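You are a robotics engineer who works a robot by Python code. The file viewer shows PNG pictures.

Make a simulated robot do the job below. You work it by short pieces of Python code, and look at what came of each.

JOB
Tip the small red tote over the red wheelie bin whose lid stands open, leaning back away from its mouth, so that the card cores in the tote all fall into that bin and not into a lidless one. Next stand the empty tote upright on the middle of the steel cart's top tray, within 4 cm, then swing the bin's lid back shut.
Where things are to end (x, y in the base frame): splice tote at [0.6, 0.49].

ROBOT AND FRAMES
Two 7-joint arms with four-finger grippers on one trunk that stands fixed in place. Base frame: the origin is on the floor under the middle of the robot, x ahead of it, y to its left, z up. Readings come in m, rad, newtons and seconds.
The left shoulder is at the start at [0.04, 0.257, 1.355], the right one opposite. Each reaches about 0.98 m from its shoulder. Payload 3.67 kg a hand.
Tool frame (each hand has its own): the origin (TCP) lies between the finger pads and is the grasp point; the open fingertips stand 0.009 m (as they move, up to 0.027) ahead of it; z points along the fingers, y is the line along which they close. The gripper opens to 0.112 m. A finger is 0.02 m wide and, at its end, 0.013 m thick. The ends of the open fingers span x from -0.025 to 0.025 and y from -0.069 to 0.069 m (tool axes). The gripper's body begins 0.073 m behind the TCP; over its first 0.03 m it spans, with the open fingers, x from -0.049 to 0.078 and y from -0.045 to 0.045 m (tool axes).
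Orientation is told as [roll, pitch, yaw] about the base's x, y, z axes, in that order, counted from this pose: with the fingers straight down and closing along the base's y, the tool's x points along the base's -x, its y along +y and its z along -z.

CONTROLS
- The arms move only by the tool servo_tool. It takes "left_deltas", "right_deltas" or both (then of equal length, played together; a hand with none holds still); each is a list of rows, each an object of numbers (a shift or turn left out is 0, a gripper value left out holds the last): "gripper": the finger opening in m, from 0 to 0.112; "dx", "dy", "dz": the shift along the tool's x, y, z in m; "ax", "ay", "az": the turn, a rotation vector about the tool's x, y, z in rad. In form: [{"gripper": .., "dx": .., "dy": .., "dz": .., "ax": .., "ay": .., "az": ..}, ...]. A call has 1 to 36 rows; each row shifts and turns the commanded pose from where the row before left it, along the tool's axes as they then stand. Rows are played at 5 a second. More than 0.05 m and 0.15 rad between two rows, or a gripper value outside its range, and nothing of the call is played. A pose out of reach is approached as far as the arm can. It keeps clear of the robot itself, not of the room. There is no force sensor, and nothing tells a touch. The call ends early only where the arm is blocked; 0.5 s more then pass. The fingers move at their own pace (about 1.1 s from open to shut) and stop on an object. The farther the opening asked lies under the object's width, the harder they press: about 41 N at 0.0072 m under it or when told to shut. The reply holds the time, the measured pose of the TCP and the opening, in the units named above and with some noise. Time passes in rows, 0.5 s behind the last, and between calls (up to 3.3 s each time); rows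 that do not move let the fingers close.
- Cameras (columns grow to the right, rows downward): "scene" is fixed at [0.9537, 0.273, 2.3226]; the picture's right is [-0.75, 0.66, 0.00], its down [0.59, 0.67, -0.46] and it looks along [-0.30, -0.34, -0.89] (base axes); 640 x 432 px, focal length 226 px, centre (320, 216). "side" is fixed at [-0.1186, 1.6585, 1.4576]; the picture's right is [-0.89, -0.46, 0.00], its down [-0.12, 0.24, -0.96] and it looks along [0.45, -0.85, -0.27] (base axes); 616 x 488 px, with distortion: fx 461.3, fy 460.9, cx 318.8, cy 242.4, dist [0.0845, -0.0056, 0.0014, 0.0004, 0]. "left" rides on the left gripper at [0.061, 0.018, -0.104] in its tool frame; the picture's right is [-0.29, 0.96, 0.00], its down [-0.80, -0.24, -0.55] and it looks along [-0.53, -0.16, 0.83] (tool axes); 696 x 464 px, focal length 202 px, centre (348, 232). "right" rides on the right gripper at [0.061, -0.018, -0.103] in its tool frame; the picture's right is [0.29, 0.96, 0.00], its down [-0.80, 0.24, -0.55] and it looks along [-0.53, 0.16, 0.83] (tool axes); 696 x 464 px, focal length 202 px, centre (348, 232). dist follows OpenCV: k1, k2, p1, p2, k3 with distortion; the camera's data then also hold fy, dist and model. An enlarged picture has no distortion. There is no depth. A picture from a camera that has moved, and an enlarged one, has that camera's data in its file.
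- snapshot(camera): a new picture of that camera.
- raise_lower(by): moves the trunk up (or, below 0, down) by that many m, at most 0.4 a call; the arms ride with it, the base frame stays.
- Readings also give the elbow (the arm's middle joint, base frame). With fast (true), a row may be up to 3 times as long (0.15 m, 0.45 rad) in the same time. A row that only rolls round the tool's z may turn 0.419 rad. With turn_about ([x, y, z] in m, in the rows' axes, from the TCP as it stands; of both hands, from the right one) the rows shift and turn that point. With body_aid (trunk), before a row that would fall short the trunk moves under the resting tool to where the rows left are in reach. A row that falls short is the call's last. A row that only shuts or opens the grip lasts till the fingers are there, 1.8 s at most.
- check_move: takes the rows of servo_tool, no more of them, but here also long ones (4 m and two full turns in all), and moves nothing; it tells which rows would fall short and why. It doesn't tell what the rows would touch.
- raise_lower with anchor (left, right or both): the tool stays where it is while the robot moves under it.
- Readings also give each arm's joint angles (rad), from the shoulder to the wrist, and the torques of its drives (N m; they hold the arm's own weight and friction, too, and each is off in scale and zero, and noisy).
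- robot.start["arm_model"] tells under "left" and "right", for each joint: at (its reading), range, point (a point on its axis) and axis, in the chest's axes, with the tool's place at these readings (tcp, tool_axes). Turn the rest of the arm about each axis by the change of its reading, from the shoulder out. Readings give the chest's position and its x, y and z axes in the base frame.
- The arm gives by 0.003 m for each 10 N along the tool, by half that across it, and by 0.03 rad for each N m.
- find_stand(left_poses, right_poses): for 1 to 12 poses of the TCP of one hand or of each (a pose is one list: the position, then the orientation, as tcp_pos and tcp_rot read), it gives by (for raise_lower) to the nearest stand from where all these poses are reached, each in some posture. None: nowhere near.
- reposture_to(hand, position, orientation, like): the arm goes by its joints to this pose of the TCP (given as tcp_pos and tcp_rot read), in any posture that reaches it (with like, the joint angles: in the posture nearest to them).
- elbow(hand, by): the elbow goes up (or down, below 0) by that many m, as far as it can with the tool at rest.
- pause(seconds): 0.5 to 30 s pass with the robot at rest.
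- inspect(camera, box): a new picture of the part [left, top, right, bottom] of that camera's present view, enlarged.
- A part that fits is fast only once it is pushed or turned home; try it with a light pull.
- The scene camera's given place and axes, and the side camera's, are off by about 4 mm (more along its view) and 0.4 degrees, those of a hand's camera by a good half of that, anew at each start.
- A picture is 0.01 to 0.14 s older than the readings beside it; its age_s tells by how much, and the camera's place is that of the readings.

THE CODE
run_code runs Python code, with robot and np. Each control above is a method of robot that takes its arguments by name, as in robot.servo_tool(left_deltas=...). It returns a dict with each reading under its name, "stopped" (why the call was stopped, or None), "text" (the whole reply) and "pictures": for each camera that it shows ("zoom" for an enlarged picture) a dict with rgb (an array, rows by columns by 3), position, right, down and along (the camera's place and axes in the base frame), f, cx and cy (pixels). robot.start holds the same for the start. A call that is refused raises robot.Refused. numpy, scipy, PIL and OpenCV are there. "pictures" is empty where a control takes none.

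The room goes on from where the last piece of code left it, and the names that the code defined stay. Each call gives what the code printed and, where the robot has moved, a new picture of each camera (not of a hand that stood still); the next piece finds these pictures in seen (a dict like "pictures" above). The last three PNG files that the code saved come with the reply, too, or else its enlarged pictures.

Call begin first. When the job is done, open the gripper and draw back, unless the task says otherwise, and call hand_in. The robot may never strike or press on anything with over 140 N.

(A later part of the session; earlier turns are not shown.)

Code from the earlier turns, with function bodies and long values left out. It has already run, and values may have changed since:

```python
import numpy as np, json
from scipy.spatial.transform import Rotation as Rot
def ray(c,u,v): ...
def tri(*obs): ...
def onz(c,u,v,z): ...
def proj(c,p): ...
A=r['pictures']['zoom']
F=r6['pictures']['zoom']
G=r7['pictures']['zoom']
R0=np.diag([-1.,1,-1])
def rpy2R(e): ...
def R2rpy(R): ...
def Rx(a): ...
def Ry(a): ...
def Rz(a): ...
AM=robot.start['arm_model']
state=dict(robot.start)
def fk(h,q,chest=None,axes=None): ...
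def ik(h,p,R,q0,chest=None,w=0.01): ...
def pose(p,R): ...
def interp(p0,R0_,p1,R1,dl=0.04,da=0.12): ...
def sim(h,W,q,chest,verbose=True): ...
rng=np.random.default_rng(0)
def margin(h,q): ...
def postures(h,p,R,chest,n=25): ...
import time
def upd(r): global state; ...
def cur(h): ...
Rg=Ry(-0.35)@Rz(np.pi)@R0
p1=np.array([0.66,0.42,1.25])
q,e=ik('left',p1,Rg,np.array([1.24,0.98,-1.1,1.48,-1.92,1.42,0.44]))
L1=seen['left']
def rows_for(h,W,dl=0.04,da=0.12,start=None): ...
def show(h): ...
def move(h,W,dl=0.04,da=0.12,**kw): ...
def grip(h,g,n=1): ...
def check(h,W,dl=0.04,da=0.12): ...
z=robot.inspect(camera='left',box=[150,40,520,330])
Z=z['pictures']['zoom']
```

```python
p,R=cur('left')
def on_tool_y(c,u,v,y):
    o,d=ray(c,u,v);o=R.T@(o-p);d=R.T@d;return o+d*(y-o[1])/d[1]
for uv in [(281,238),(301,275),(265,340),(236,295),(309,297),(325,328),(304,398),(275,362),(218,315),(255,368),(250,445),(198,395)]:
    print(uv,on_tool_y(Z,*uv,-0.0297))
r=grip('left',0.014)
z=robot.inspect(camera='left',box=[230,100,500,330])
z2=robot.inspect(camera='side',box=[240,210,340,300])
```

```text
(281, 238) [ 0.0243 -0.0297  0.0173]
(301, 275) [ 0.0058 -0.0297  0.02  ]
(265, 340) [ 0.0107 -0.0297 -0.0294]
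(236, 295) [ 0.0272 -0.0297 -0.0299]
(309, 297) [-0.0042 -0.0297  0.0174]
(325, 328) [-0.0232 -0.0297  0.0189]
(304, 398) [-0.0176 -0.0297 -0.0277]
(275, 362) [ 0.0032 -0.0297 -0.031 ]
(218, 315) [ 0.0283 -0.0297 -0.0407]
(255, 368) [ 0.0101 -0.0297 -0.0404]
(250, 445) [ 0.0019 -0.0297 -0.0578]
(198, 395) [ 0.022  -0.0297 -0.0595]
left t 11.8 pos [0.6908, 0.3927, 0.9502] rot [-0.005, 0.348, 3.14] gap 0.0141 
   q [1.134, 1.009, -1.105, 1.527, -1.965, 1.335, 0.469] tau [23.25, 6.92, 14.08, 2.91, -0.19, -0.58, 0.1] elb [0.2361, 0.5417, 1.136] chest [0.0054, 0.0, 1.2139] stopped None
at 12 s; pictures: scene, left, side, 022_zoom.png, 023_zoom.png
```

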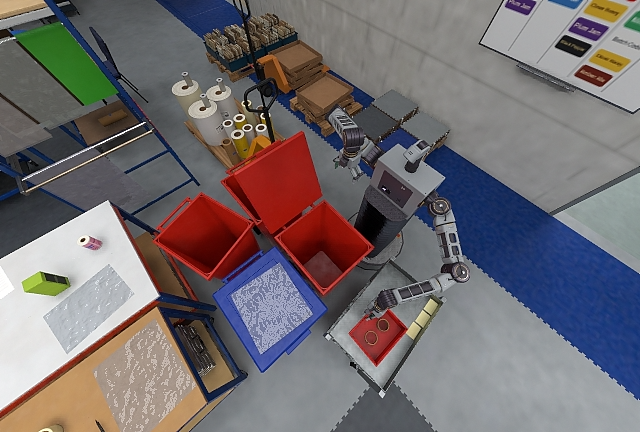

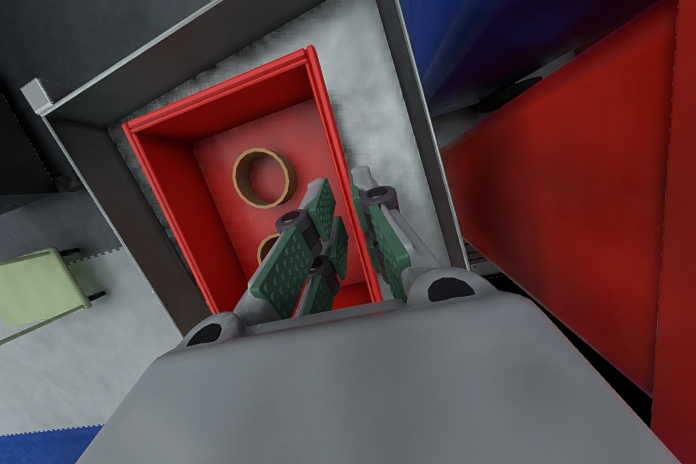

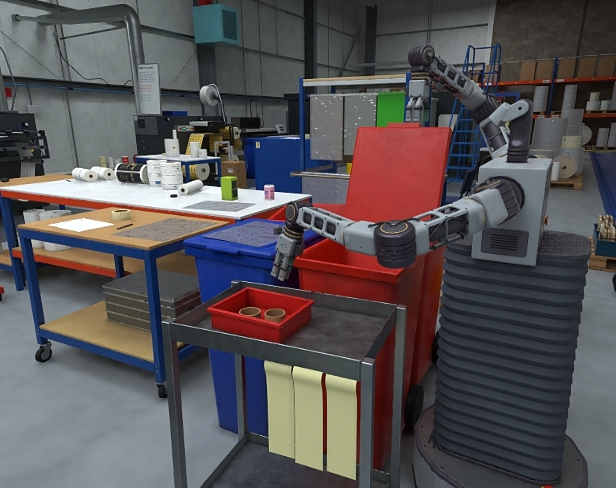

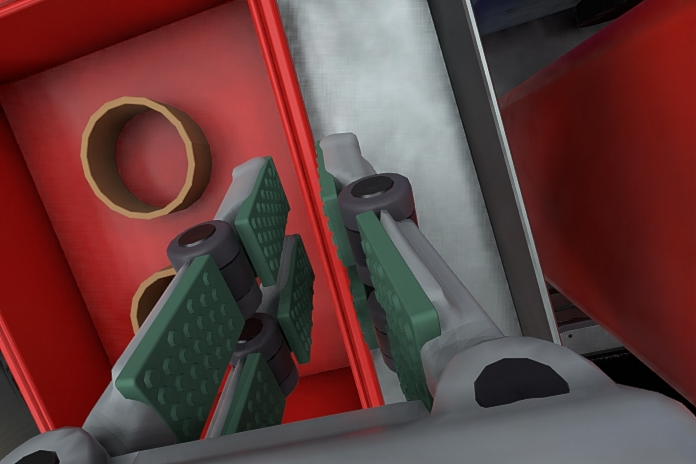

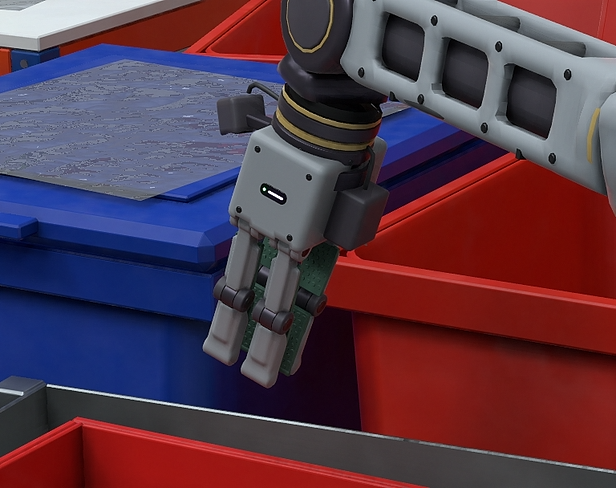

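```python
r=grip('left',0.046)
r=move('left',[([0.699,0.400,0.90],Rg),([0.699,0.400,0.843],Rg)],dl=0.02)
z=robot.inspect(camera='left',box=[200,80,520,330])
z2=robot.inspect(camera='side',box=[200,250,330,360])
```

```text
left t 12.6 pos [0.6912, 0.3928, 0.9503] rot [-0.005, 0.346, 3.142] gap 0.0466 
   q [1.134, 1.007, -1.105, 1.525, -1.963, 1.337, 0.468] tau [23.66, 6.26, 14.04, 2.92, -0.2, -0.56, 0.11] elb [0.2384, 0.5392, 1.1341] chest [0.0054, 0.0001, 1.2139] stopped None
left t 14.3 pos [0.6987, 0.3998, 0.8425] rot [0.003, 0.349, -3.14] gap 0.0466 
   q [1.011, 0.948, -1.148, 1.396, -2.021, 1.145, 0.436] tau [24.42, 7.74, 13.52, 3.5, -0.25, -0.56, 0.12] elb [0.2396, 0.5258, 1.1017] chest [0.0054, 0.0, 1.2139] stopped None
at 14 s; pictures: scene, left, side, 027_zoom.png, 028_zoom.png
```

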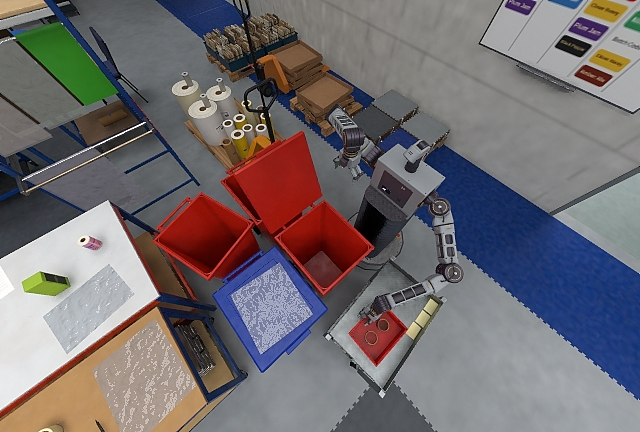

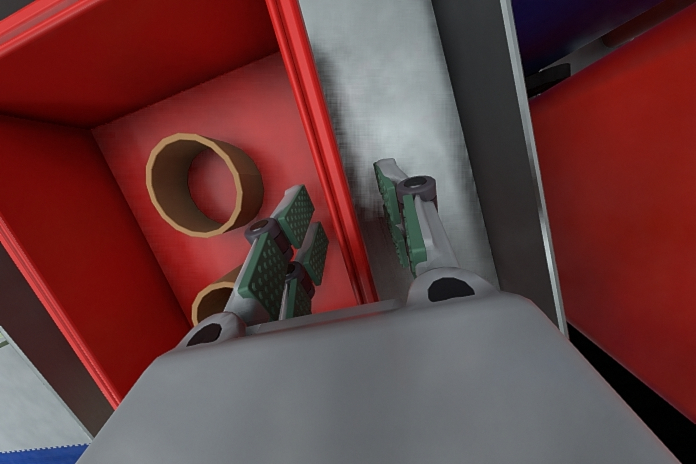

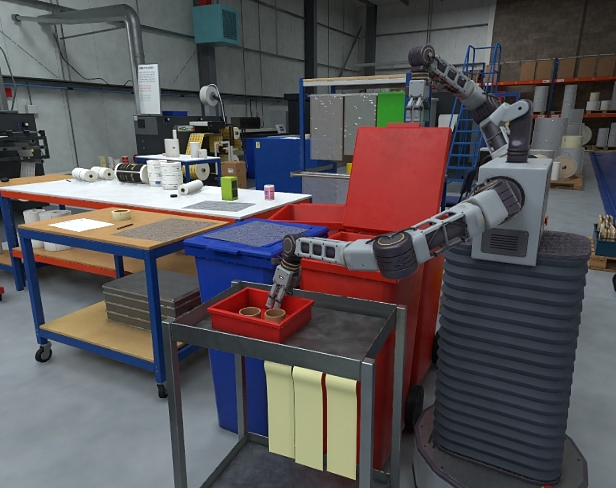

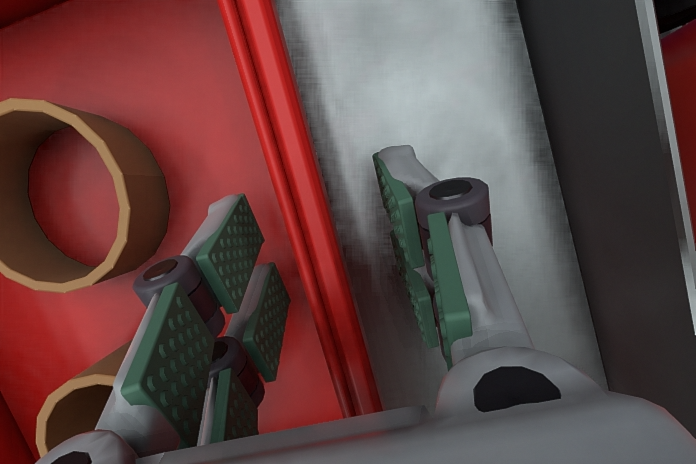

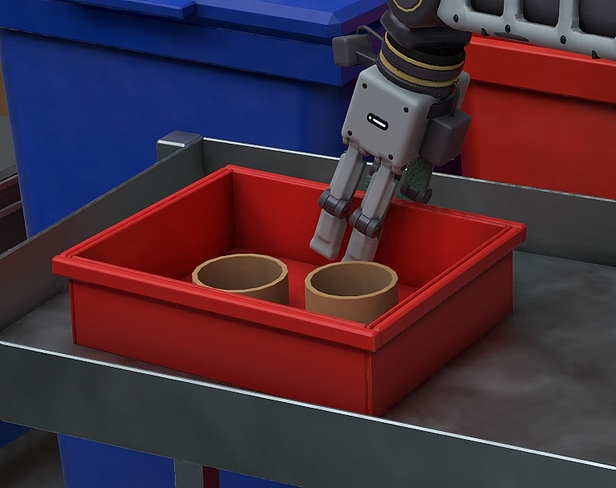

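```python
Z=z['pictures']['zoom']
for uv in [(218,0),(272,0),(343,418),(383,410)]: print(onz(Z,*uv,0.86))
r=grip('left',0.0,3)
z0=robot.inspect(camera='side',box=[200,250,330,360])
pg,Rgm=cur('left')
r=move('left',[(pg+[0,0,0.04],Rg)],dl=0.01)
z2=robot.inspect(camera='side',box=[200,250,330,360])
```

```text
[0.7722 0.4057 0.86  ]
[0.7681 0.3932 0.86  ]
[0.6558 0.4062 0.86  ]
[0.6559 0.3937 0.86  ]
left t 15.5 pos [0.698, 0.4001, 0.8433] rot [-0.019, 0.349, 3.138] gap 0.0109 
   q [1.014, 0.946, -1.155, 1.403, -2.042, 1.155, 0.45] tau [22.86, 6.41, 12.99, 3.78, 0.7, -0.86, 0.2] elb [0.2419, 0.5235, 1.1043] chest [0.0052, 0.0, 1.2139] stopped None
left t 16.8 pos [0.6991, 0.4008, 0.8821] rot [0.015, 0.352, -3.135] gap 0.0109 
   q [1.047, 0.977, -1.121, 1.442, -1.986, 1.208, 0.431] tau [25.36, 7.75, 14.94, 3.29, -0.42, -0.67, -0.07] elb [0.2387, 0.5322, 1.1165] chest [0.0055, 0.0016, 1.2132] stopped None
at 17 s; pictures: scene, left, side, 031_zoom.png, 033_zoom.png
```

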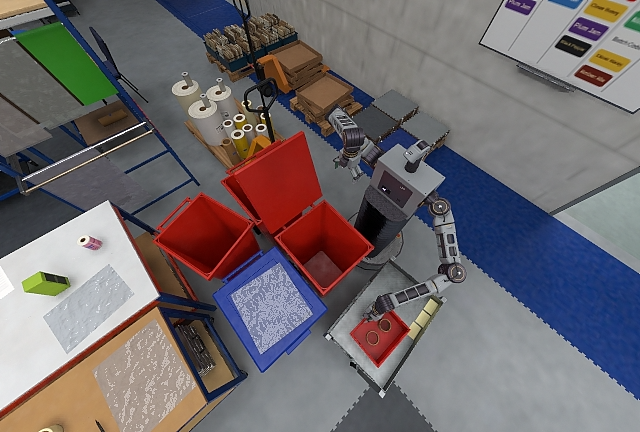

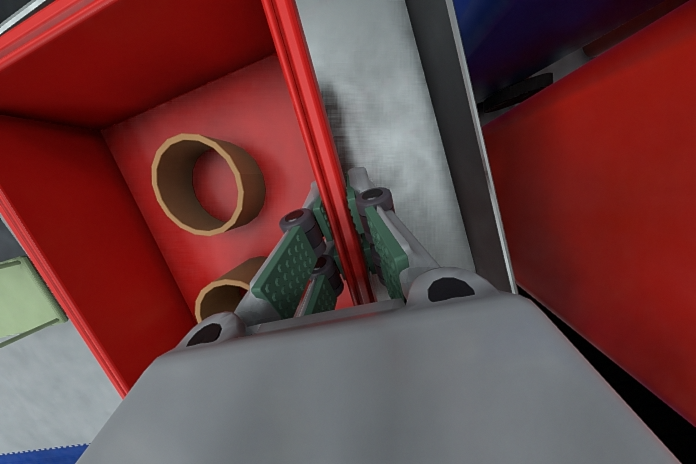

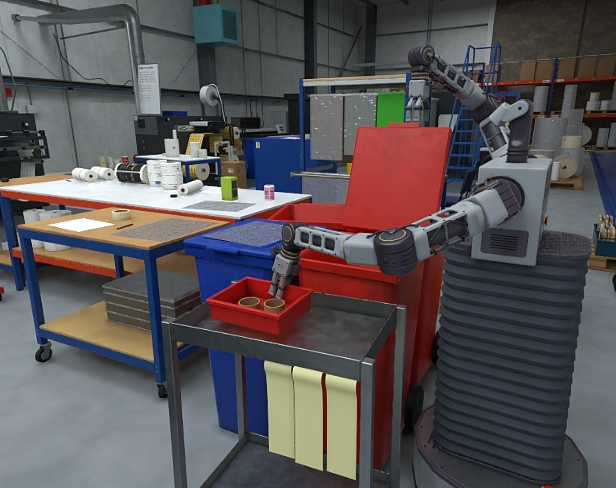

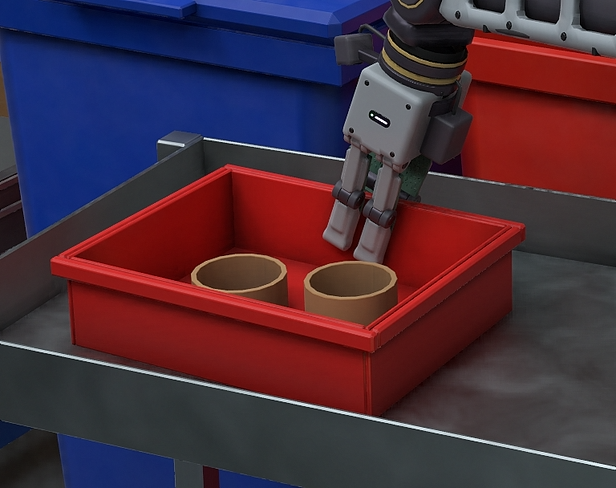

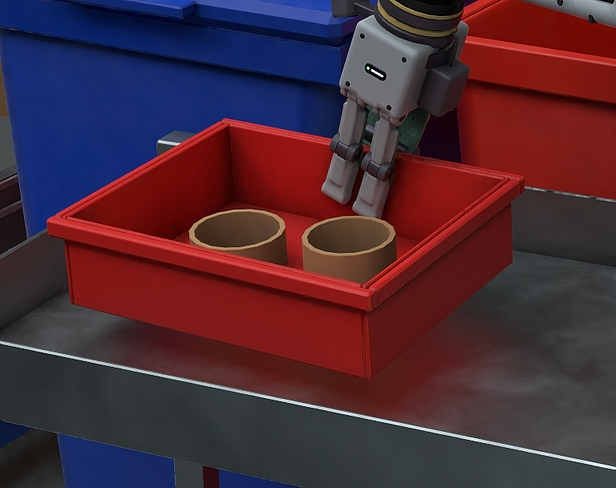

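```python
Rc=Rx(0.04)@Rg
r=move('left',[([0.69,0.40,0.95],Rc),([0.66,0.39,1.02],Rc)],dl=0.025)
r=upd(robot.raise_lower(by=0.07));show('left')
W=[([0.585,-0.15,1.09],Rc)]+[([0.585,y,z_],Rx(-a)@Rg) for y,z_,a in((-0.17,1.15,0.8),(-0.14,1.19,1.57),(-0.03,1.18,2.4))]
rr=robot.check_move(left_deltas=rows_for('left',W,0.1,0.3));print(rr['text'])
sim('left',W,np.array(state['left_joint angles']),np.array(state['chest position']))
```

```text
left t 18.7 pos [0.6585, 0.3901, 1.0199] rot [-0.032, 0.35, 3.125] gap 0.0109 
   q [1.213, 1.089, -1.077, 1.672, -1.92, 1.466, 0.511] tau [23.97, 5.39, 15.47, 1.98, -0.57, -0.66, -0.05] elb [0.2204, 0.5566, 1.1589] chest [0.0046, 0.0001, 1.2117] stopped None
left t 20.1 pos [0.6581, 0.391, 1.0882] rot [-0.032, 0.35, 3.125] gap 0.0109 
   q [1.213, 1.091, -1.084, 1.674, -1.92, 1.457, 0.513] tau [24.65, 6.36, 15.97, 2.16, -0.59, -0.51, -0.05] elb [0.2221, 0.5544, 1.2316] chest [0.0055, 0.0017, 1.2845] stopped None
every row is in reach
  err 0.000 [ 1.37 -0.03 -1.31  1.36 -2.18  1.72  1.26] elb [0.39 0.22 1.22] wr [ 0.51 -0.16  1.3 ]
  err 0.000 [ 1.07  0.23 -1.    1.7  -2.15  1.18  1.36] elb [0.36 0.31 1.13] wr [ 0.51 -0.02  1.3 ]
  err 0.000 [ 0.65  0.31 -0.75  1.82 -1.81  0.56  1.04] elb [0.27 0.34 1.03] wr [0.51 0.07 1.19]
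  err 0.000 [ 0.15 -0.17 -0.21  1.67 -0.93  0.88  0.06] elb [0.12 0.19 0.95] wr [0.51 0.11 1.03]
at 20 s; pictures: scene, right, left, side
```

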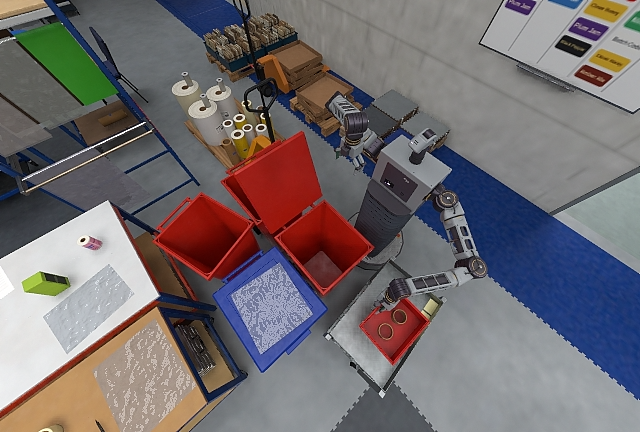

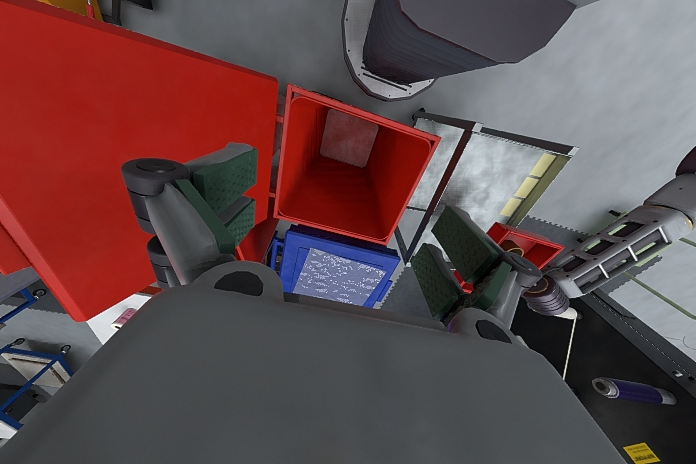

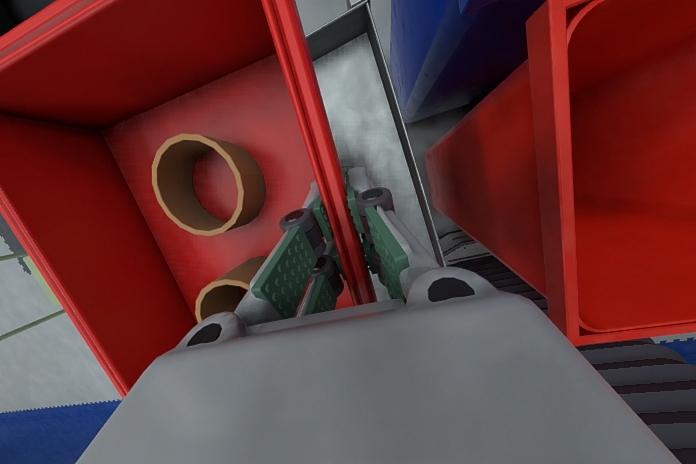

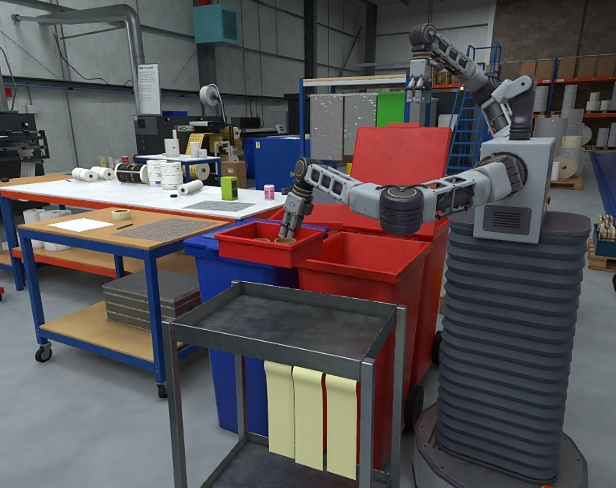

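```python
r=move('left',[([0.60,0.15,1.09],Rc),([0.585,-0.19,1.08],Rc)],dl=0.025)
```

```text
left t 26.0 pos [0.5841, -0.1911, 1.0795] rot [-0.045, 0.348, 3.125] gap 0.0111 
   q [1.386, -0.133, -1.337, 1.244, -2.187, 1.695, 1.267] tau [27.24, -2.21, 13.04, 3.49, -0.79, 0.16, 0.01] elb [0.3789, 0.1776, 1.2294] chest [0.0049, -0.0033, 1.2822] stopped None
at 26 s; pictures: scene, left, side
```

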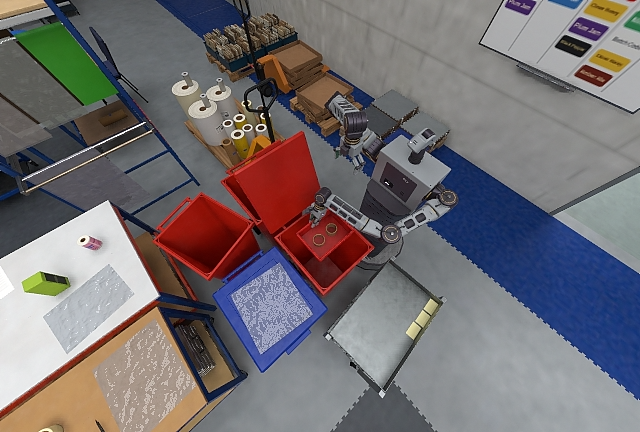

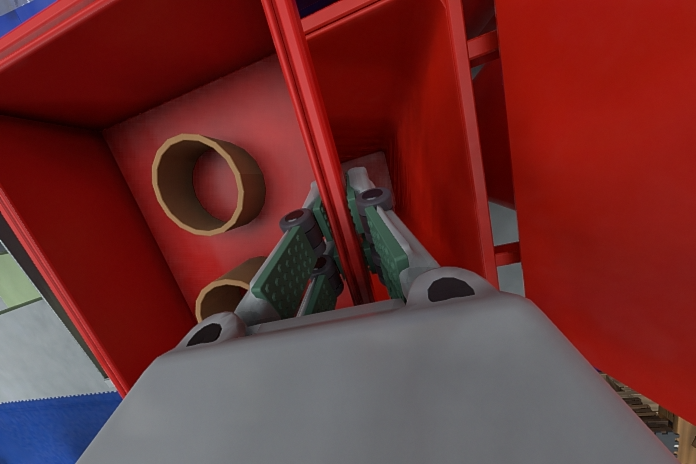

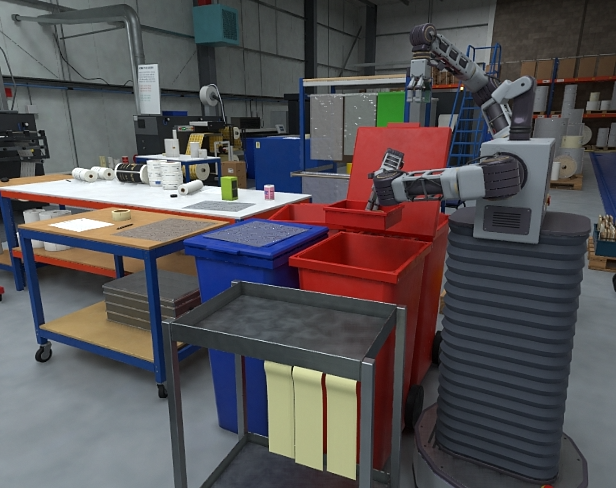

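```python
r=move('left',[([0.585,-0.20,1.12],Rx(-0.4)@Rg),([0.585,-0.20,1.15],Rx(-0.8)@Rg),([0.585,-0.17,1.17],Rx(-1.4)@Rg)],dl=0.02,da=0.06)
z=robot.snapshot(camera='right')
```

```text
left t 31.5 pos [0.586, -0.169, 1.1704] rot [1.405, 0.066, -2.795] gap 0.011 
   q [0.759, 0.295, -0.836, 1.801, -2.005, 0.665, 1.216] tau [24.54, -3.74, 12.16, 9.73, 0.51, -2.33, 0.08] elb [0.2921, 0.3365, 1.0469] chest [0.0051, -0.0014, 1.2804] stopped None
at 31 s; pictures: scene, left, side
```

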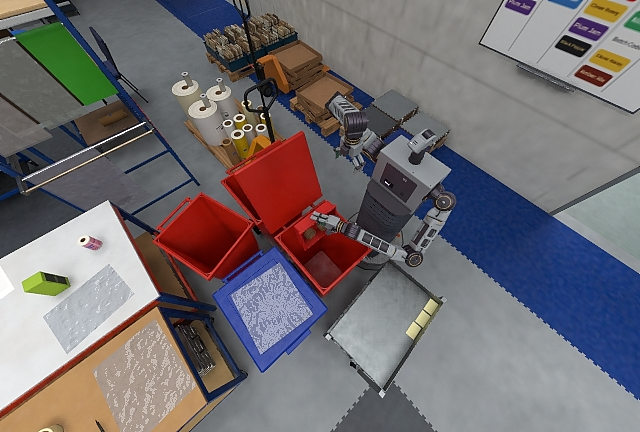

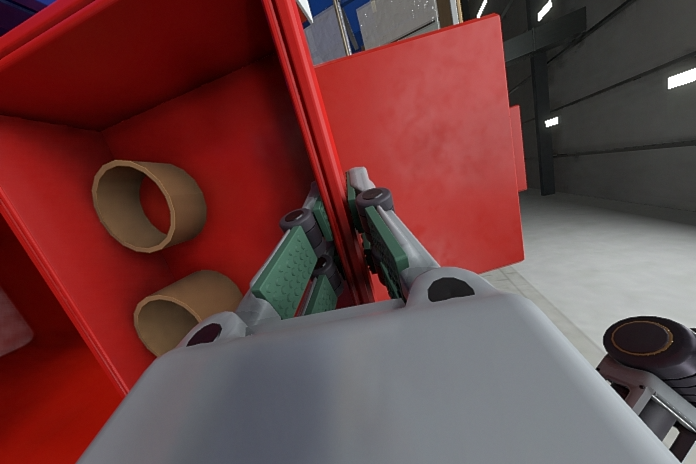

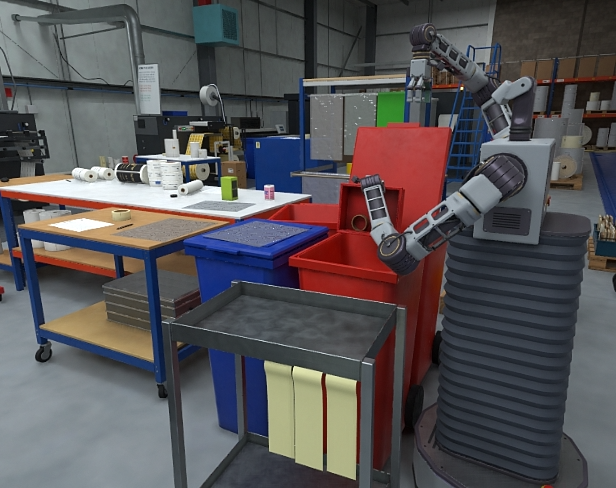

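```python
r=move('left',[([0.585,-0.12,1.18],Rx(-1.75)@Rg),([0.585,-0.06,1.18],Rx(-2.1)@Rg)],dl=0.02,da=0.05)
r=upd(robot.pause(seconds=1.5))
```

```text
left t 34.9 pos [0.5861, -0.0596, 1.1788] rot [2.07, -0.177, -2.835] gap 0.011 
   q [0.257, 0.099, -0.396, 1.777, -1.07, 0.656, 0.225] tau [19.01, -5.13, 4.48, 13.19, 1.4, -0.2, 0.13] elb [0.1571, 0.2797, 0.9511] chest [0.0046, -0.0014, 1.2804] stopped None
at 36 s; pictures: scene, left, side
```

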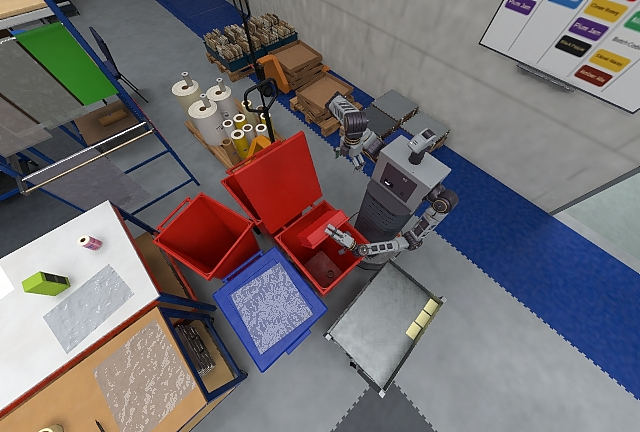

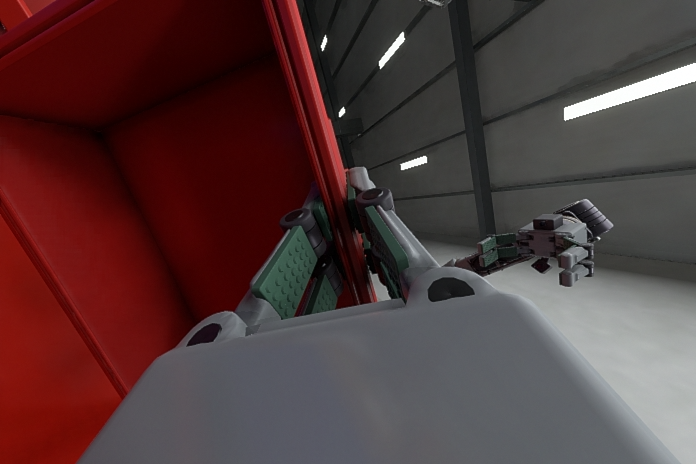

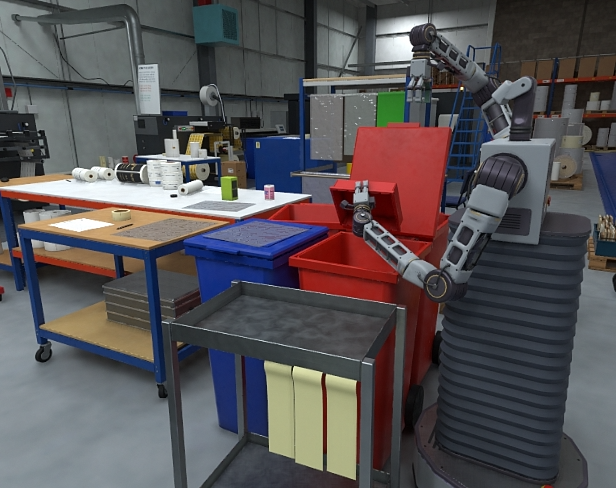

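```python
z=robot.inspect(camera='scene',box=[285,225,365,300])
z2=robot.inspect(camera='right',box=[270,70,450,250])
```

```text
at 36 s; pictures: 047_zoom.png, 048_zoom.png
```

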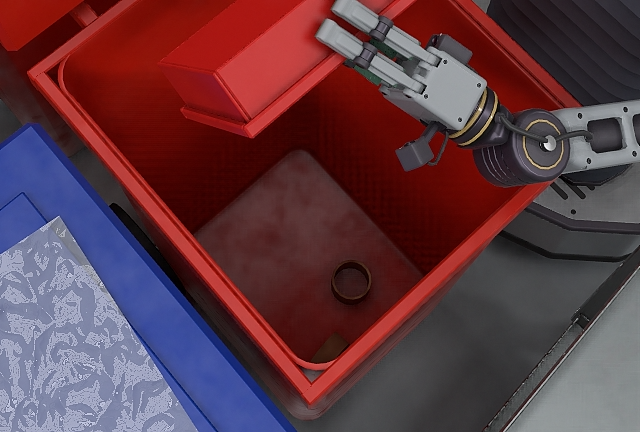

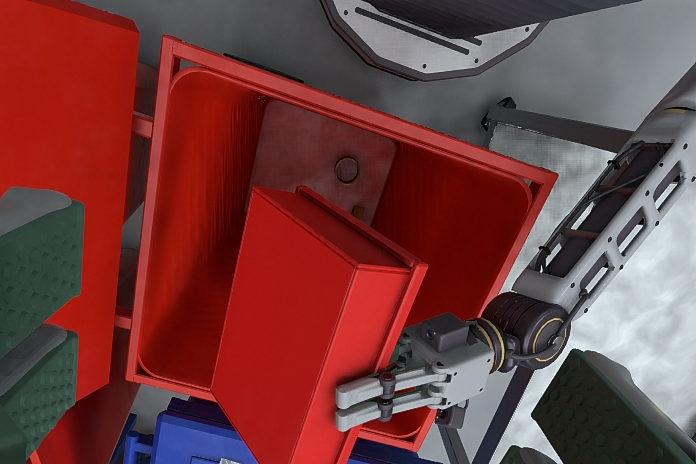

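```python
r=move('left',[([0.585,-0.12,1.19],Rx(-1.75)@Rg),([0.585,-0.15,1.18],Rx(-1.4)@Rg),([0.585,-0.15,1.15],Rx(-0.8)@Rg),([0.585,-0.05,1.10],Rc)],dl=0.025,da=0.08)
r=move('left',[([0.60,0.385,1.07],Rc)],dl=0.03)
z2=robot.inspect(camera='right',box=[300,85,400,185])
z=robot.inspect(camera='side',box=[190,190,400,380])
```

```text
left t 42.7 pos [0.585, -0.0513, 1.101] rot [-0.024, 0.355, 3.129] gap 0.0114 
   q [1.391, 0.271, -1.309, 1.656, -2.086, 1.721, 1.271] tau [27.74, -1.42, 14.36, 2.15, -0.7, 0.04, -0.05] elb [0.3832, 0.3222, 1.227] chest [0.0055, -0.0017, 1.2803] stopped None
left t 46.9 pos [0.5981, 0.3859, 1.0749] rot [-0.056, 0.35, 3.129] gap 0.0114 
   q [1.208, 1.244, -1.162, 1.899, -1.909, 1.412, 0.63] tau [20.87, 5.6, 15.35, 0.82, -0.79, -0.4, 0.03] elb [0.1774, 0.578, 1.2489] chest [0.0051, 0.0011, 1.287] stopped None
at 47 s; pictures: scene, left, side, 051_zoom.png, 052_zoom.png
```

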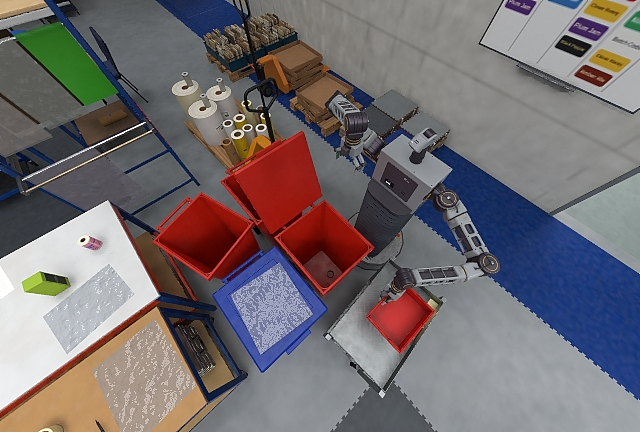

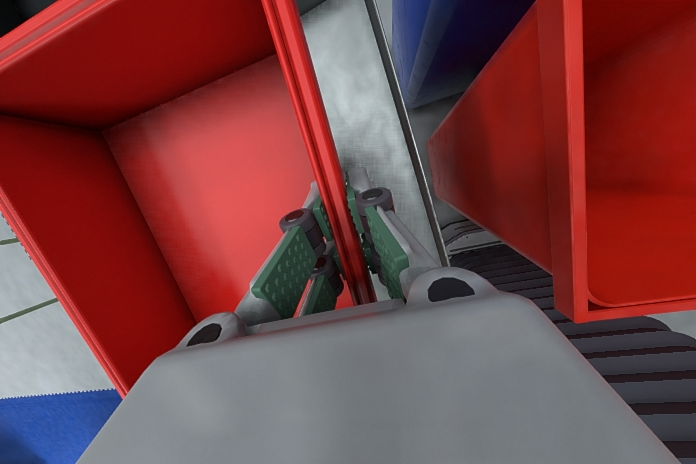

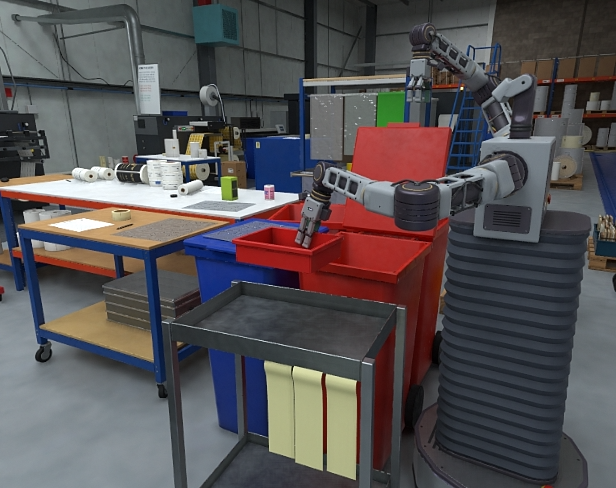

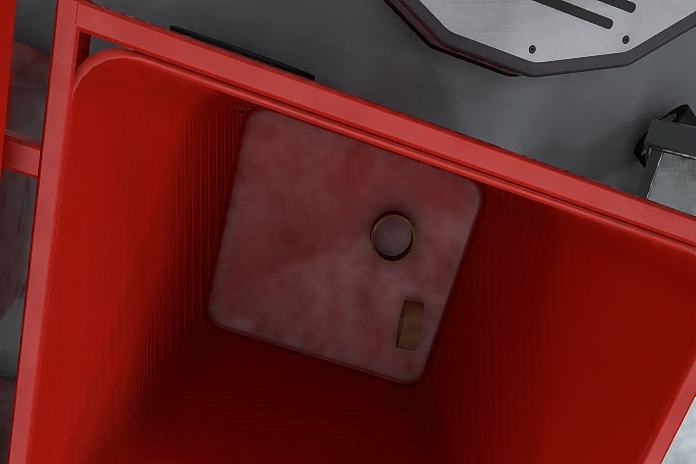

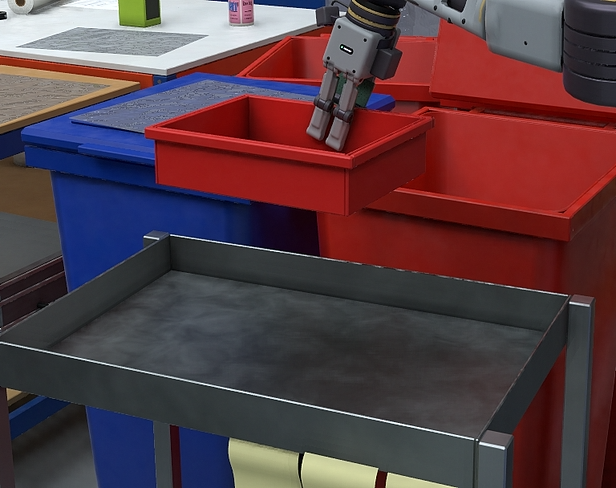

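```python
for uv in [(403,206),(383,243),(403,258),(425,223),(451,140),(430,170),(429,174),(407,204)]: print(onz(A,*uv,0.79))
r=upd(robot.raise_lower(by=-0.07))
Rp=Rx(0.03)@Rg
r=move('left',[([0.601,0.388,0.92],Rp),([0.601,0.388,0.865],Rp)],dl=0.02)
z=robot.inspect(camera='side',box=[220,265,370,375])
z2=robot.inspect(camera='scene',box=[345,275,435,365])
```

```text
[0.4832 0.6118 0.79  ]
[0.5707 0.6283 0.79  ]
[0.5613 0.673  0.79  ]
[0.4743 0.6629 0.79  ]
[0.2957 0.5986 0.79  ]
[0.3816 0.606  0.79  ]
[0.3898 0.6095 0.79  ]
[0.4736 0.615  0.79  ]
left t 50.4 pos [0.6002, 0.3887, 0.8626] rot [-0.034, 0.345, 3.125] gap 0.0114 
   q [1.009, 1.204, -1.25, 1.808, -2.051, 1.148, 0.649] tau [20.39, 8.59, 15.07, 2.87, -0.74, -0.4, 0.04] elb [0.1756, 0.5742, 1.1436] chest [0.0061, 0.0013, 1.2165] stopped None
at 50 s; pictures: scene, right, left, side, 056_zoom.png, 057_zoom.png
```

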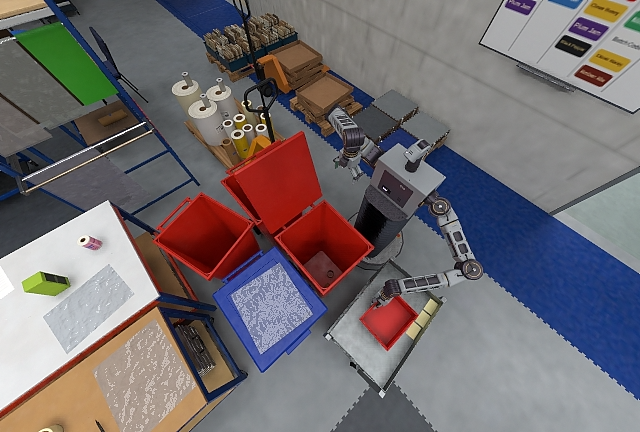

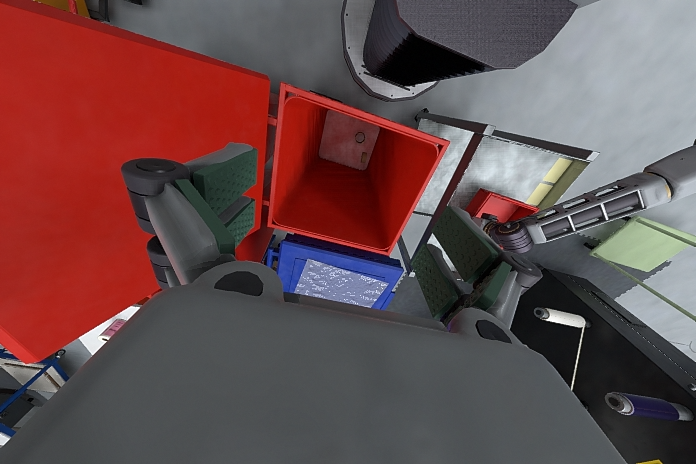

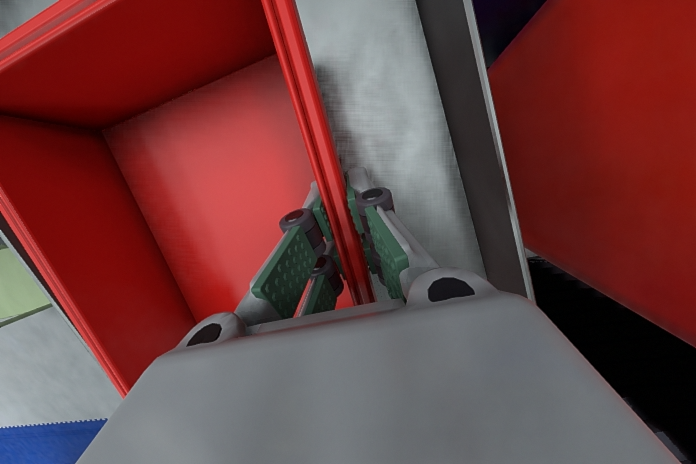

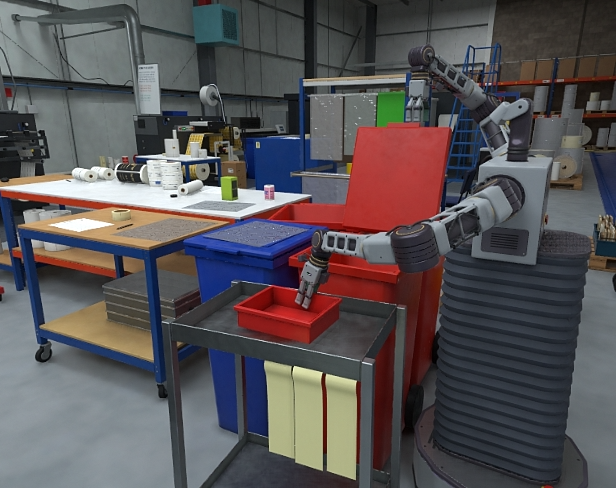

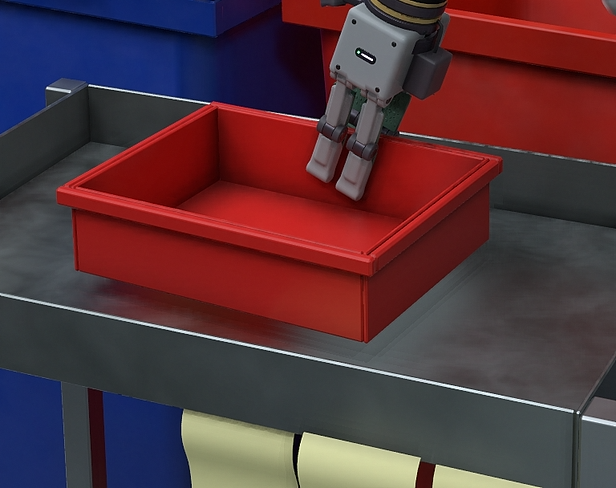

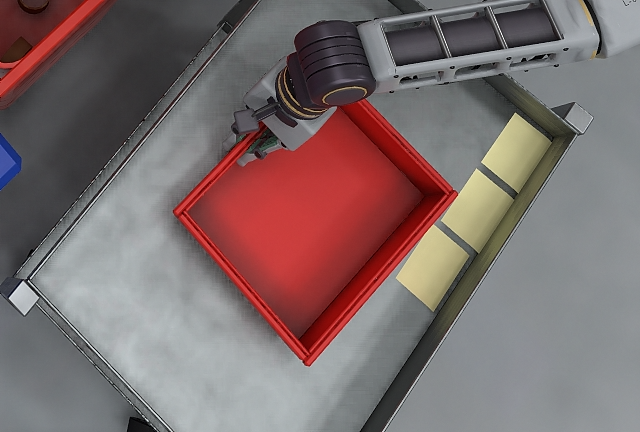

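```python
S=z['pictures']['zoom'];T=z2['pictures']['zoom']
for a,b in [((173,212),(211,102)),((307,366),(56,190)),((458,193),(373,261))]: print(tri((T,*a),(S,*b)))
r=move('left',[([0.601,0.389,0.8425],Rx(0.02)@Rg)],dl=0.005)
r=grip('left',0.05,2)
r=move('left',[([0.601,0.389,0.90],Rg),([0.58,0.40,1.05],Rg)],dl=0.025)
z=robot.inspect(camera='side',box=[220,265,370,375])
z2=robot.inspect(camera='scene',box=[345,275,435,365])
```

```text
(array([0.7393, 0.3762, 0.8771]), [0.0008, 0.0008])
(array([0.7394, 0.5901, 0.8773]), [0.001, 0.001])
(array([0.4634, 0.5908, 0.8796]), [0.0015, 0.0015])
left t 51.8 pos [0.5996, 0.3864, 0.8443] rot [-0.026, 0.35, 3.138] gap 0.0108 
   q [0.979, 1.192, -1.258, 1.789, -2.07, 1.107, 0.663] tau [19.97, 8.32, 14.78, 2.25, -0.6, -0.53, 0.07] elb [0.1763, 0.5722, 1.1399] chest [0.006, 0.0011, 1.2165] stopped None
left t 52.7 pos [0.6001, 0.3867, 0.8443] rot [-0.017, 0.356, 3.14] gap 0.0497 
   q [0.977, 1.196, -1.258, 1.789, -2.068, 1.096, 0.663] tau [18.45, 9.28, 13.83, 2.82, -0.29, -0.53, 0.11] elb [0.1771, 0.573, 1.1411] chest [0.0057, 0.0009, 1.2165] stopped None
left t 55.3 pos [0.5816, 0.4018, 1.0501] rot [-0.003, 0.344, 3.135] gap 0.0497 
   q [1.218, 1.312, -1.075, 1.918, -1.792, 1.452, 0.569] tau [18.04, 5.55, 14.03, 0.21, -0.2, -0.47, 0.07] elb [0.1542, 0.5902, 1.194] chest [0.0047, 0.0023, 1.2185] stopped None
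at 55 s; pictures: scene, left, side, 062_zoom.png, 063_zoom.png
```

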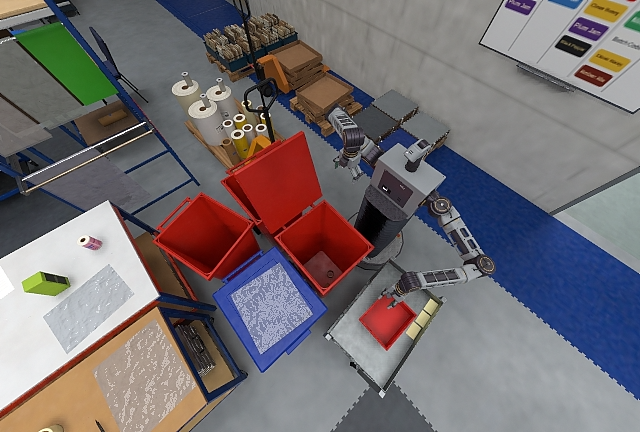

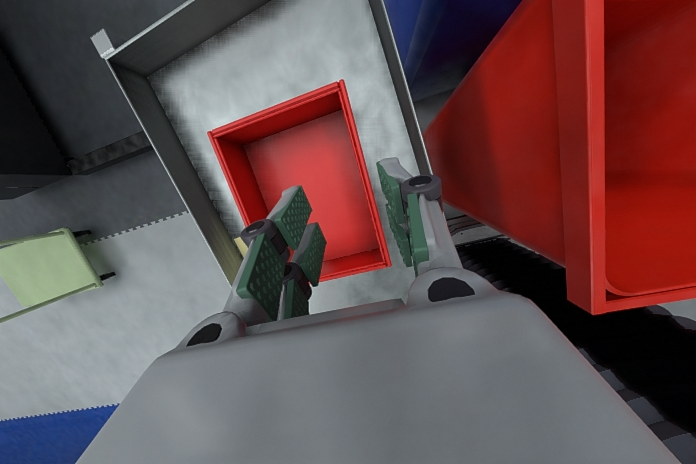

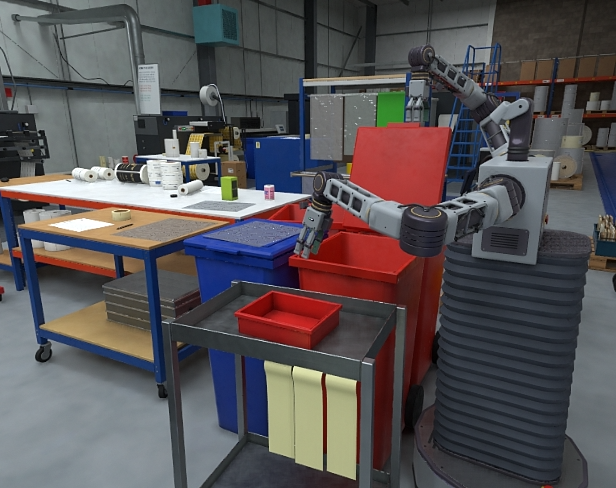

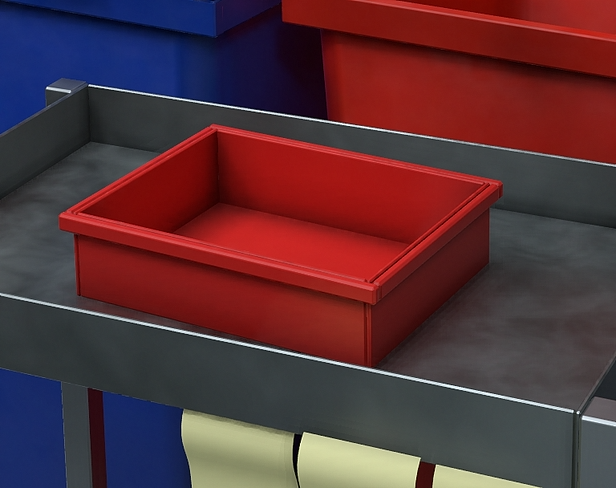

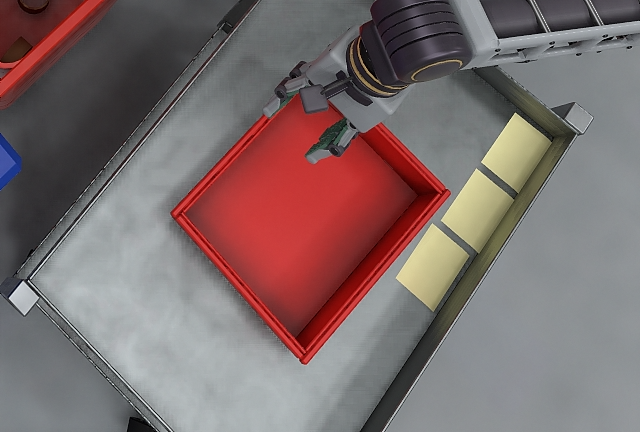

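```python
S=z['pictures']['zoom'];T=z2['pictures']['zoom']
c=[tri((T,*a),(S,*b))[0] for a,b in [((171,214),(212,125)),((304,364),(59,215)),((451,191),(376,289))]]
print(c,'centre',(c[0]+c[2])/2)
HY,HZ=-0.377,0.907
def er(ph): return np.array([0,np.cos(ph),np.sin(ph)])
def en(ph): return np.array([0,-np.sin(ph),np.cos(ph)])
def lidpose(phd,x,r_,n,beta,sgn,gam=0):
    ph=np.radians(phd);b=np.radians(beta)
    p=np.array([x,HY,HZ])+r_*er(ph)+n*en(ph)
    pg=ph+np.radians(gam)
    zt=np.cos(b)*np.array([1.,0,0])-np.sin(b)*er(pg);yt=sgn*en(pg);xt=np.cross(yt,zt)
    return p,np.column_stack([xt,yt,zt])
def best_path(h,poses,chest,n=10):
    rg=np.array(AM[h]['range']);res=[]
    for i in range(n):
        q0=np.array([rng.uniform(0.3,2.4),rng.uniform(0.2,1.6),rng.uniform(-1.8,1.8),1.6,rng.uniform(-2.5,2.5),rng.uniform(-1.5,1.5),rng.uniform(-2.5,2.5)])
        q=q0;qs=[];ok=True
        for p,R in poses:
            q,e=ik(h,p,R,q,chest,w=0.004)
            if e>0.01: ok=False;break
            qs.append(q)
        if ok: res.append((min(margin(h,q) for q in qs),qs))
    res.sort(key=lambda t:-t[0]);return res
for cz in (1.22,1.35):
  chs=np.array([0.005,0,cz])
  for beta in (30,55):
    for sgn in (1,-1):
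        poses=[lidpose(ph,0.395,0.48,0.015,beta,sgn) for ph in (110,95,80,65,55)]
        res=best_path('right',poses,chs,8)
        print(cz,beta,sgn,'cam side',np.round(poses[0][1][:,0],2))
        for m,qs in res[:2]: print('    m %.2f'%m,np.round(qs[0],2),np.round(qs[-1],2),np.round(fk('right',qs[0],chs)[2][3],2),np.round(fk('right',qs[-1],chs)[2][3],2))
```

```text
[array([0.7391, 0.3772, 0.8563]), array([0.7375, 0.5908, 0.8574]), array([0.4613, 0.5888, 0.858 ])] centre [0.6002 0.483  0.8572]
1.22 30 1 cam side [ 0.5  -0.3   0.81]
1.22 30 -1 cam side [-0.5   0.3  -0.81]
1.22 55 1 cam side [ 0.82 -0.2   0.54]
    m 0.05 [ 1.61  1.8  -0.82  1.79 -1.12  1.68  0.29] [ 2.5   0.54 -1.68  2.17 -1.38  1.96  1.24] [-0.02 -0.6   1.24] [ 0.23 -0.41  1.47]
    m 0.05 [ 1.33  1.89 -0.63  1.79 -1.03  1.59  0.24] [ 2.5   0.54 -1.68  2.17 -1.38  1.96  1.24] [-0.04 -0.6   1.27] [ 0.23 -0.41  1.47]
1.22 55 -1 cam side [-0.82  0.2  -0.54]
    m 0.05 [ 2.    1.75 -1.14  1.79  1.95 -1.76  0.32] [ 2.5   0.54 -1.68  2.17  1.76 -1.96  1.24] [ 0.01 -0.61  1.22] [ 0.23 -0.41  1.47]
1.35 30 1 cam side [ 0.5  -0.3   0.81]
1.35 30 -1 cam side [-0.5   0.3  -0.81]
1.35 55 1 cam side [ 0.82 -0.2   0.54]
1.35 55 -1 cam side [-0.82  0.2  -0.54]
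at 55 s; pictures: none, as the robot has not moved
```

```python
t0=time.time()
for cz in (1.1,1.22):
  chs=np.array([0.005,0,cz])
  for x,beta in ((0.44,45),(0.44,65),(0.54,50)):
        sgn=1
        poses=[lidpose(ph,x,0.50,0.015,beta,sgn) for ph in (110,90,70,55,40)]
        res=best_path('right',poses,chs,6)
        print('R',cz,x,beta)
        for m,qs in res[:1]: print('    m',np.round([margin('right',q) for q in qs],2),np.round(qs[0],2),np.round(qs[-1],2),np.round(fk('right',qs[0],chs)[2][3],2),np.round(fk('right',qs[-1],chs)[2][3],2))
  for x,beta in ((0.62,55),(0.62,75)):
    for sgn in (1,-1):
        poses=[lidpose(ph,x,0.545,0.015,beta,sgn,g) for ph,g in ((60,0),(45,0),(30,0),(15,10),(0,15))]
        res=best_path('left',poses,chs,6)
        print('L',cz,x,beta,sgn)
        for m,qs in res[:1]: print('    m',np.round([margin('left',q) for q in qs],2),np.round(qs[0],2),np.round(qs[-1],2),np.round(fk('left',qs[0],chs)[2][3],2),np.round(fk('left',qs[-1],chs)[2][3],2))
print(time.time()-t0)
```

```text
R 1.1 0.44 45
R 1.1 0.44 65
R 1.1 0.54 50
    m [0.24 0.18 0.1  0.05 0.05] [ 2.31  1.19 -1.37  1.15 -1.38  1.77  0.24] [ 2.41  0.09 -1.8   1.57 -1.7   1.96  0.84] [ 0.16 -0.57  1.22] [ 0.28 -0.26  1.36]
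L 1.1 0.62 55 1
    m [0.5  0.78 0.6  0.5  0.57] [ 2.33  0.1  -1.55  0.98 -1.25  1.32  1.18] [ 0.92  1.21 -1.15  1.94 -0.73  0.27  0.26] [0.3  0.26 1.34] [0.17 0.57 1.02]
L 1.1 0.62 55 -1
    m [0.5  0.8  0.6  0.5  0.47] [ 2.32  0.1  -1.52  0.98  1.86 -1.33  1.18] [ 0.9   1.21 -1.13  1.94  2.39 -0.27  0.28] [0.3  0.26 1.34] [0.17 0.57 1.02]
L 1.1 0.62 75 1
    m [0.21 0.74 0.86 0.76 0.83] [ 2.33 -0.19 -1.69  0.32 -0.8   1.64  0.79] [ 1.33  1.13 -1.56  1.69 -0.29  0.71 -0.07] [0.29 0.16 1.33] [0.22 0.56 1.06]
L 1.1 0.62 75 -1
    m [0.17 0.37 0.59 0.68 0.33] [ 2.19 -0.23 -0.88  0.33 -1.63  1.76 -2.31] [ 0.44  0.64 -0.24  1.69 -1.31  1.18 -2.67] [0.3  0.15 1.31] [0.19 0.46 0.85]
R 1.22 0.44 45
    m [0.63 0.15 0.05 0.05 0.05] [ 1.23  1.88 -0.57  1.78 -1.07  1.38  0.24] [ 2.39  0.1  -1.8   2.   -1.63  1.96  1.27] [-0.04 -0.6   1.28] [ 0.29 -0.26  1.47]
R 1.22 0.44 65
    m [0.05 0.05 0.05 0.05 0.05] [ 1.86  1.49 -0.99  1.52  1.88 -1.96 -2.84] [ 2.46 -0.   -1.91  1.76  1.86 -1.96 -1.93] [ 0.09 -0.6   1.25] [ 0.27 -0.22  1.49]
R 1.22 0.54 50
    m [0.43 0.3  0.13 0.05 0.05] [ 2.02  1.45 -1.28  1.49 -1.34  1.57  0.27] [ 2.22  0.1  -1.83  1.73 -1.81  1.96  1.05] [ 0.1  -0.6   1.26] [ 0.33 -0.26  1.43]
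L 1.22 0.62 55 1
    m [0.65 0.7  0.49 0.51 0.73] [ 2.05  0.25 -1.38  1.37 -1.59  1.29  1.39] [ 0.4   0.98 -0.74  1.78 -0.88  0.38  0.08] [0.35 0.31 1.39] [0.15 0.54 1.03]
L 1.22 0.62 55 -1
    m [0.3  0.44 0.49 0.51 0.73] [ 1.62  0.01 -0.76  1.37  0.95 -1.7   1.26] [ 0.08  0.34 -0.03  1.78  1.45 -0.96  0.35] [0.39 0.24 1.26] [0.1  0.37 0.89]
L 1.22 0.62 75 1
    m [0.56 0.96 0.75 0.76 0.98] [ 2.18  0.16 -1.61  1.05 -1.    1.34  1.04] [ 0.96  1.01 -1.34  1.53 -0.36  0.75 -0.24] [0.33 0.28 1.42] [0.22 0.54 1.1 ]
L 1.22 0.62 75 -1
    m [0.46 0.7  0.75 0.76 0.56] [ 1.93  0.11 -1.16  1.05  1.71 -1.55  1.12] [ 0.55  0.87 -0.74  1.53  2.3  -0.89  0.04] [0.37 0.27 1.36] [0.19 0.51 1.03]
54.35730981826782
at 55 s; pictures: none, as the robot has not moved
```

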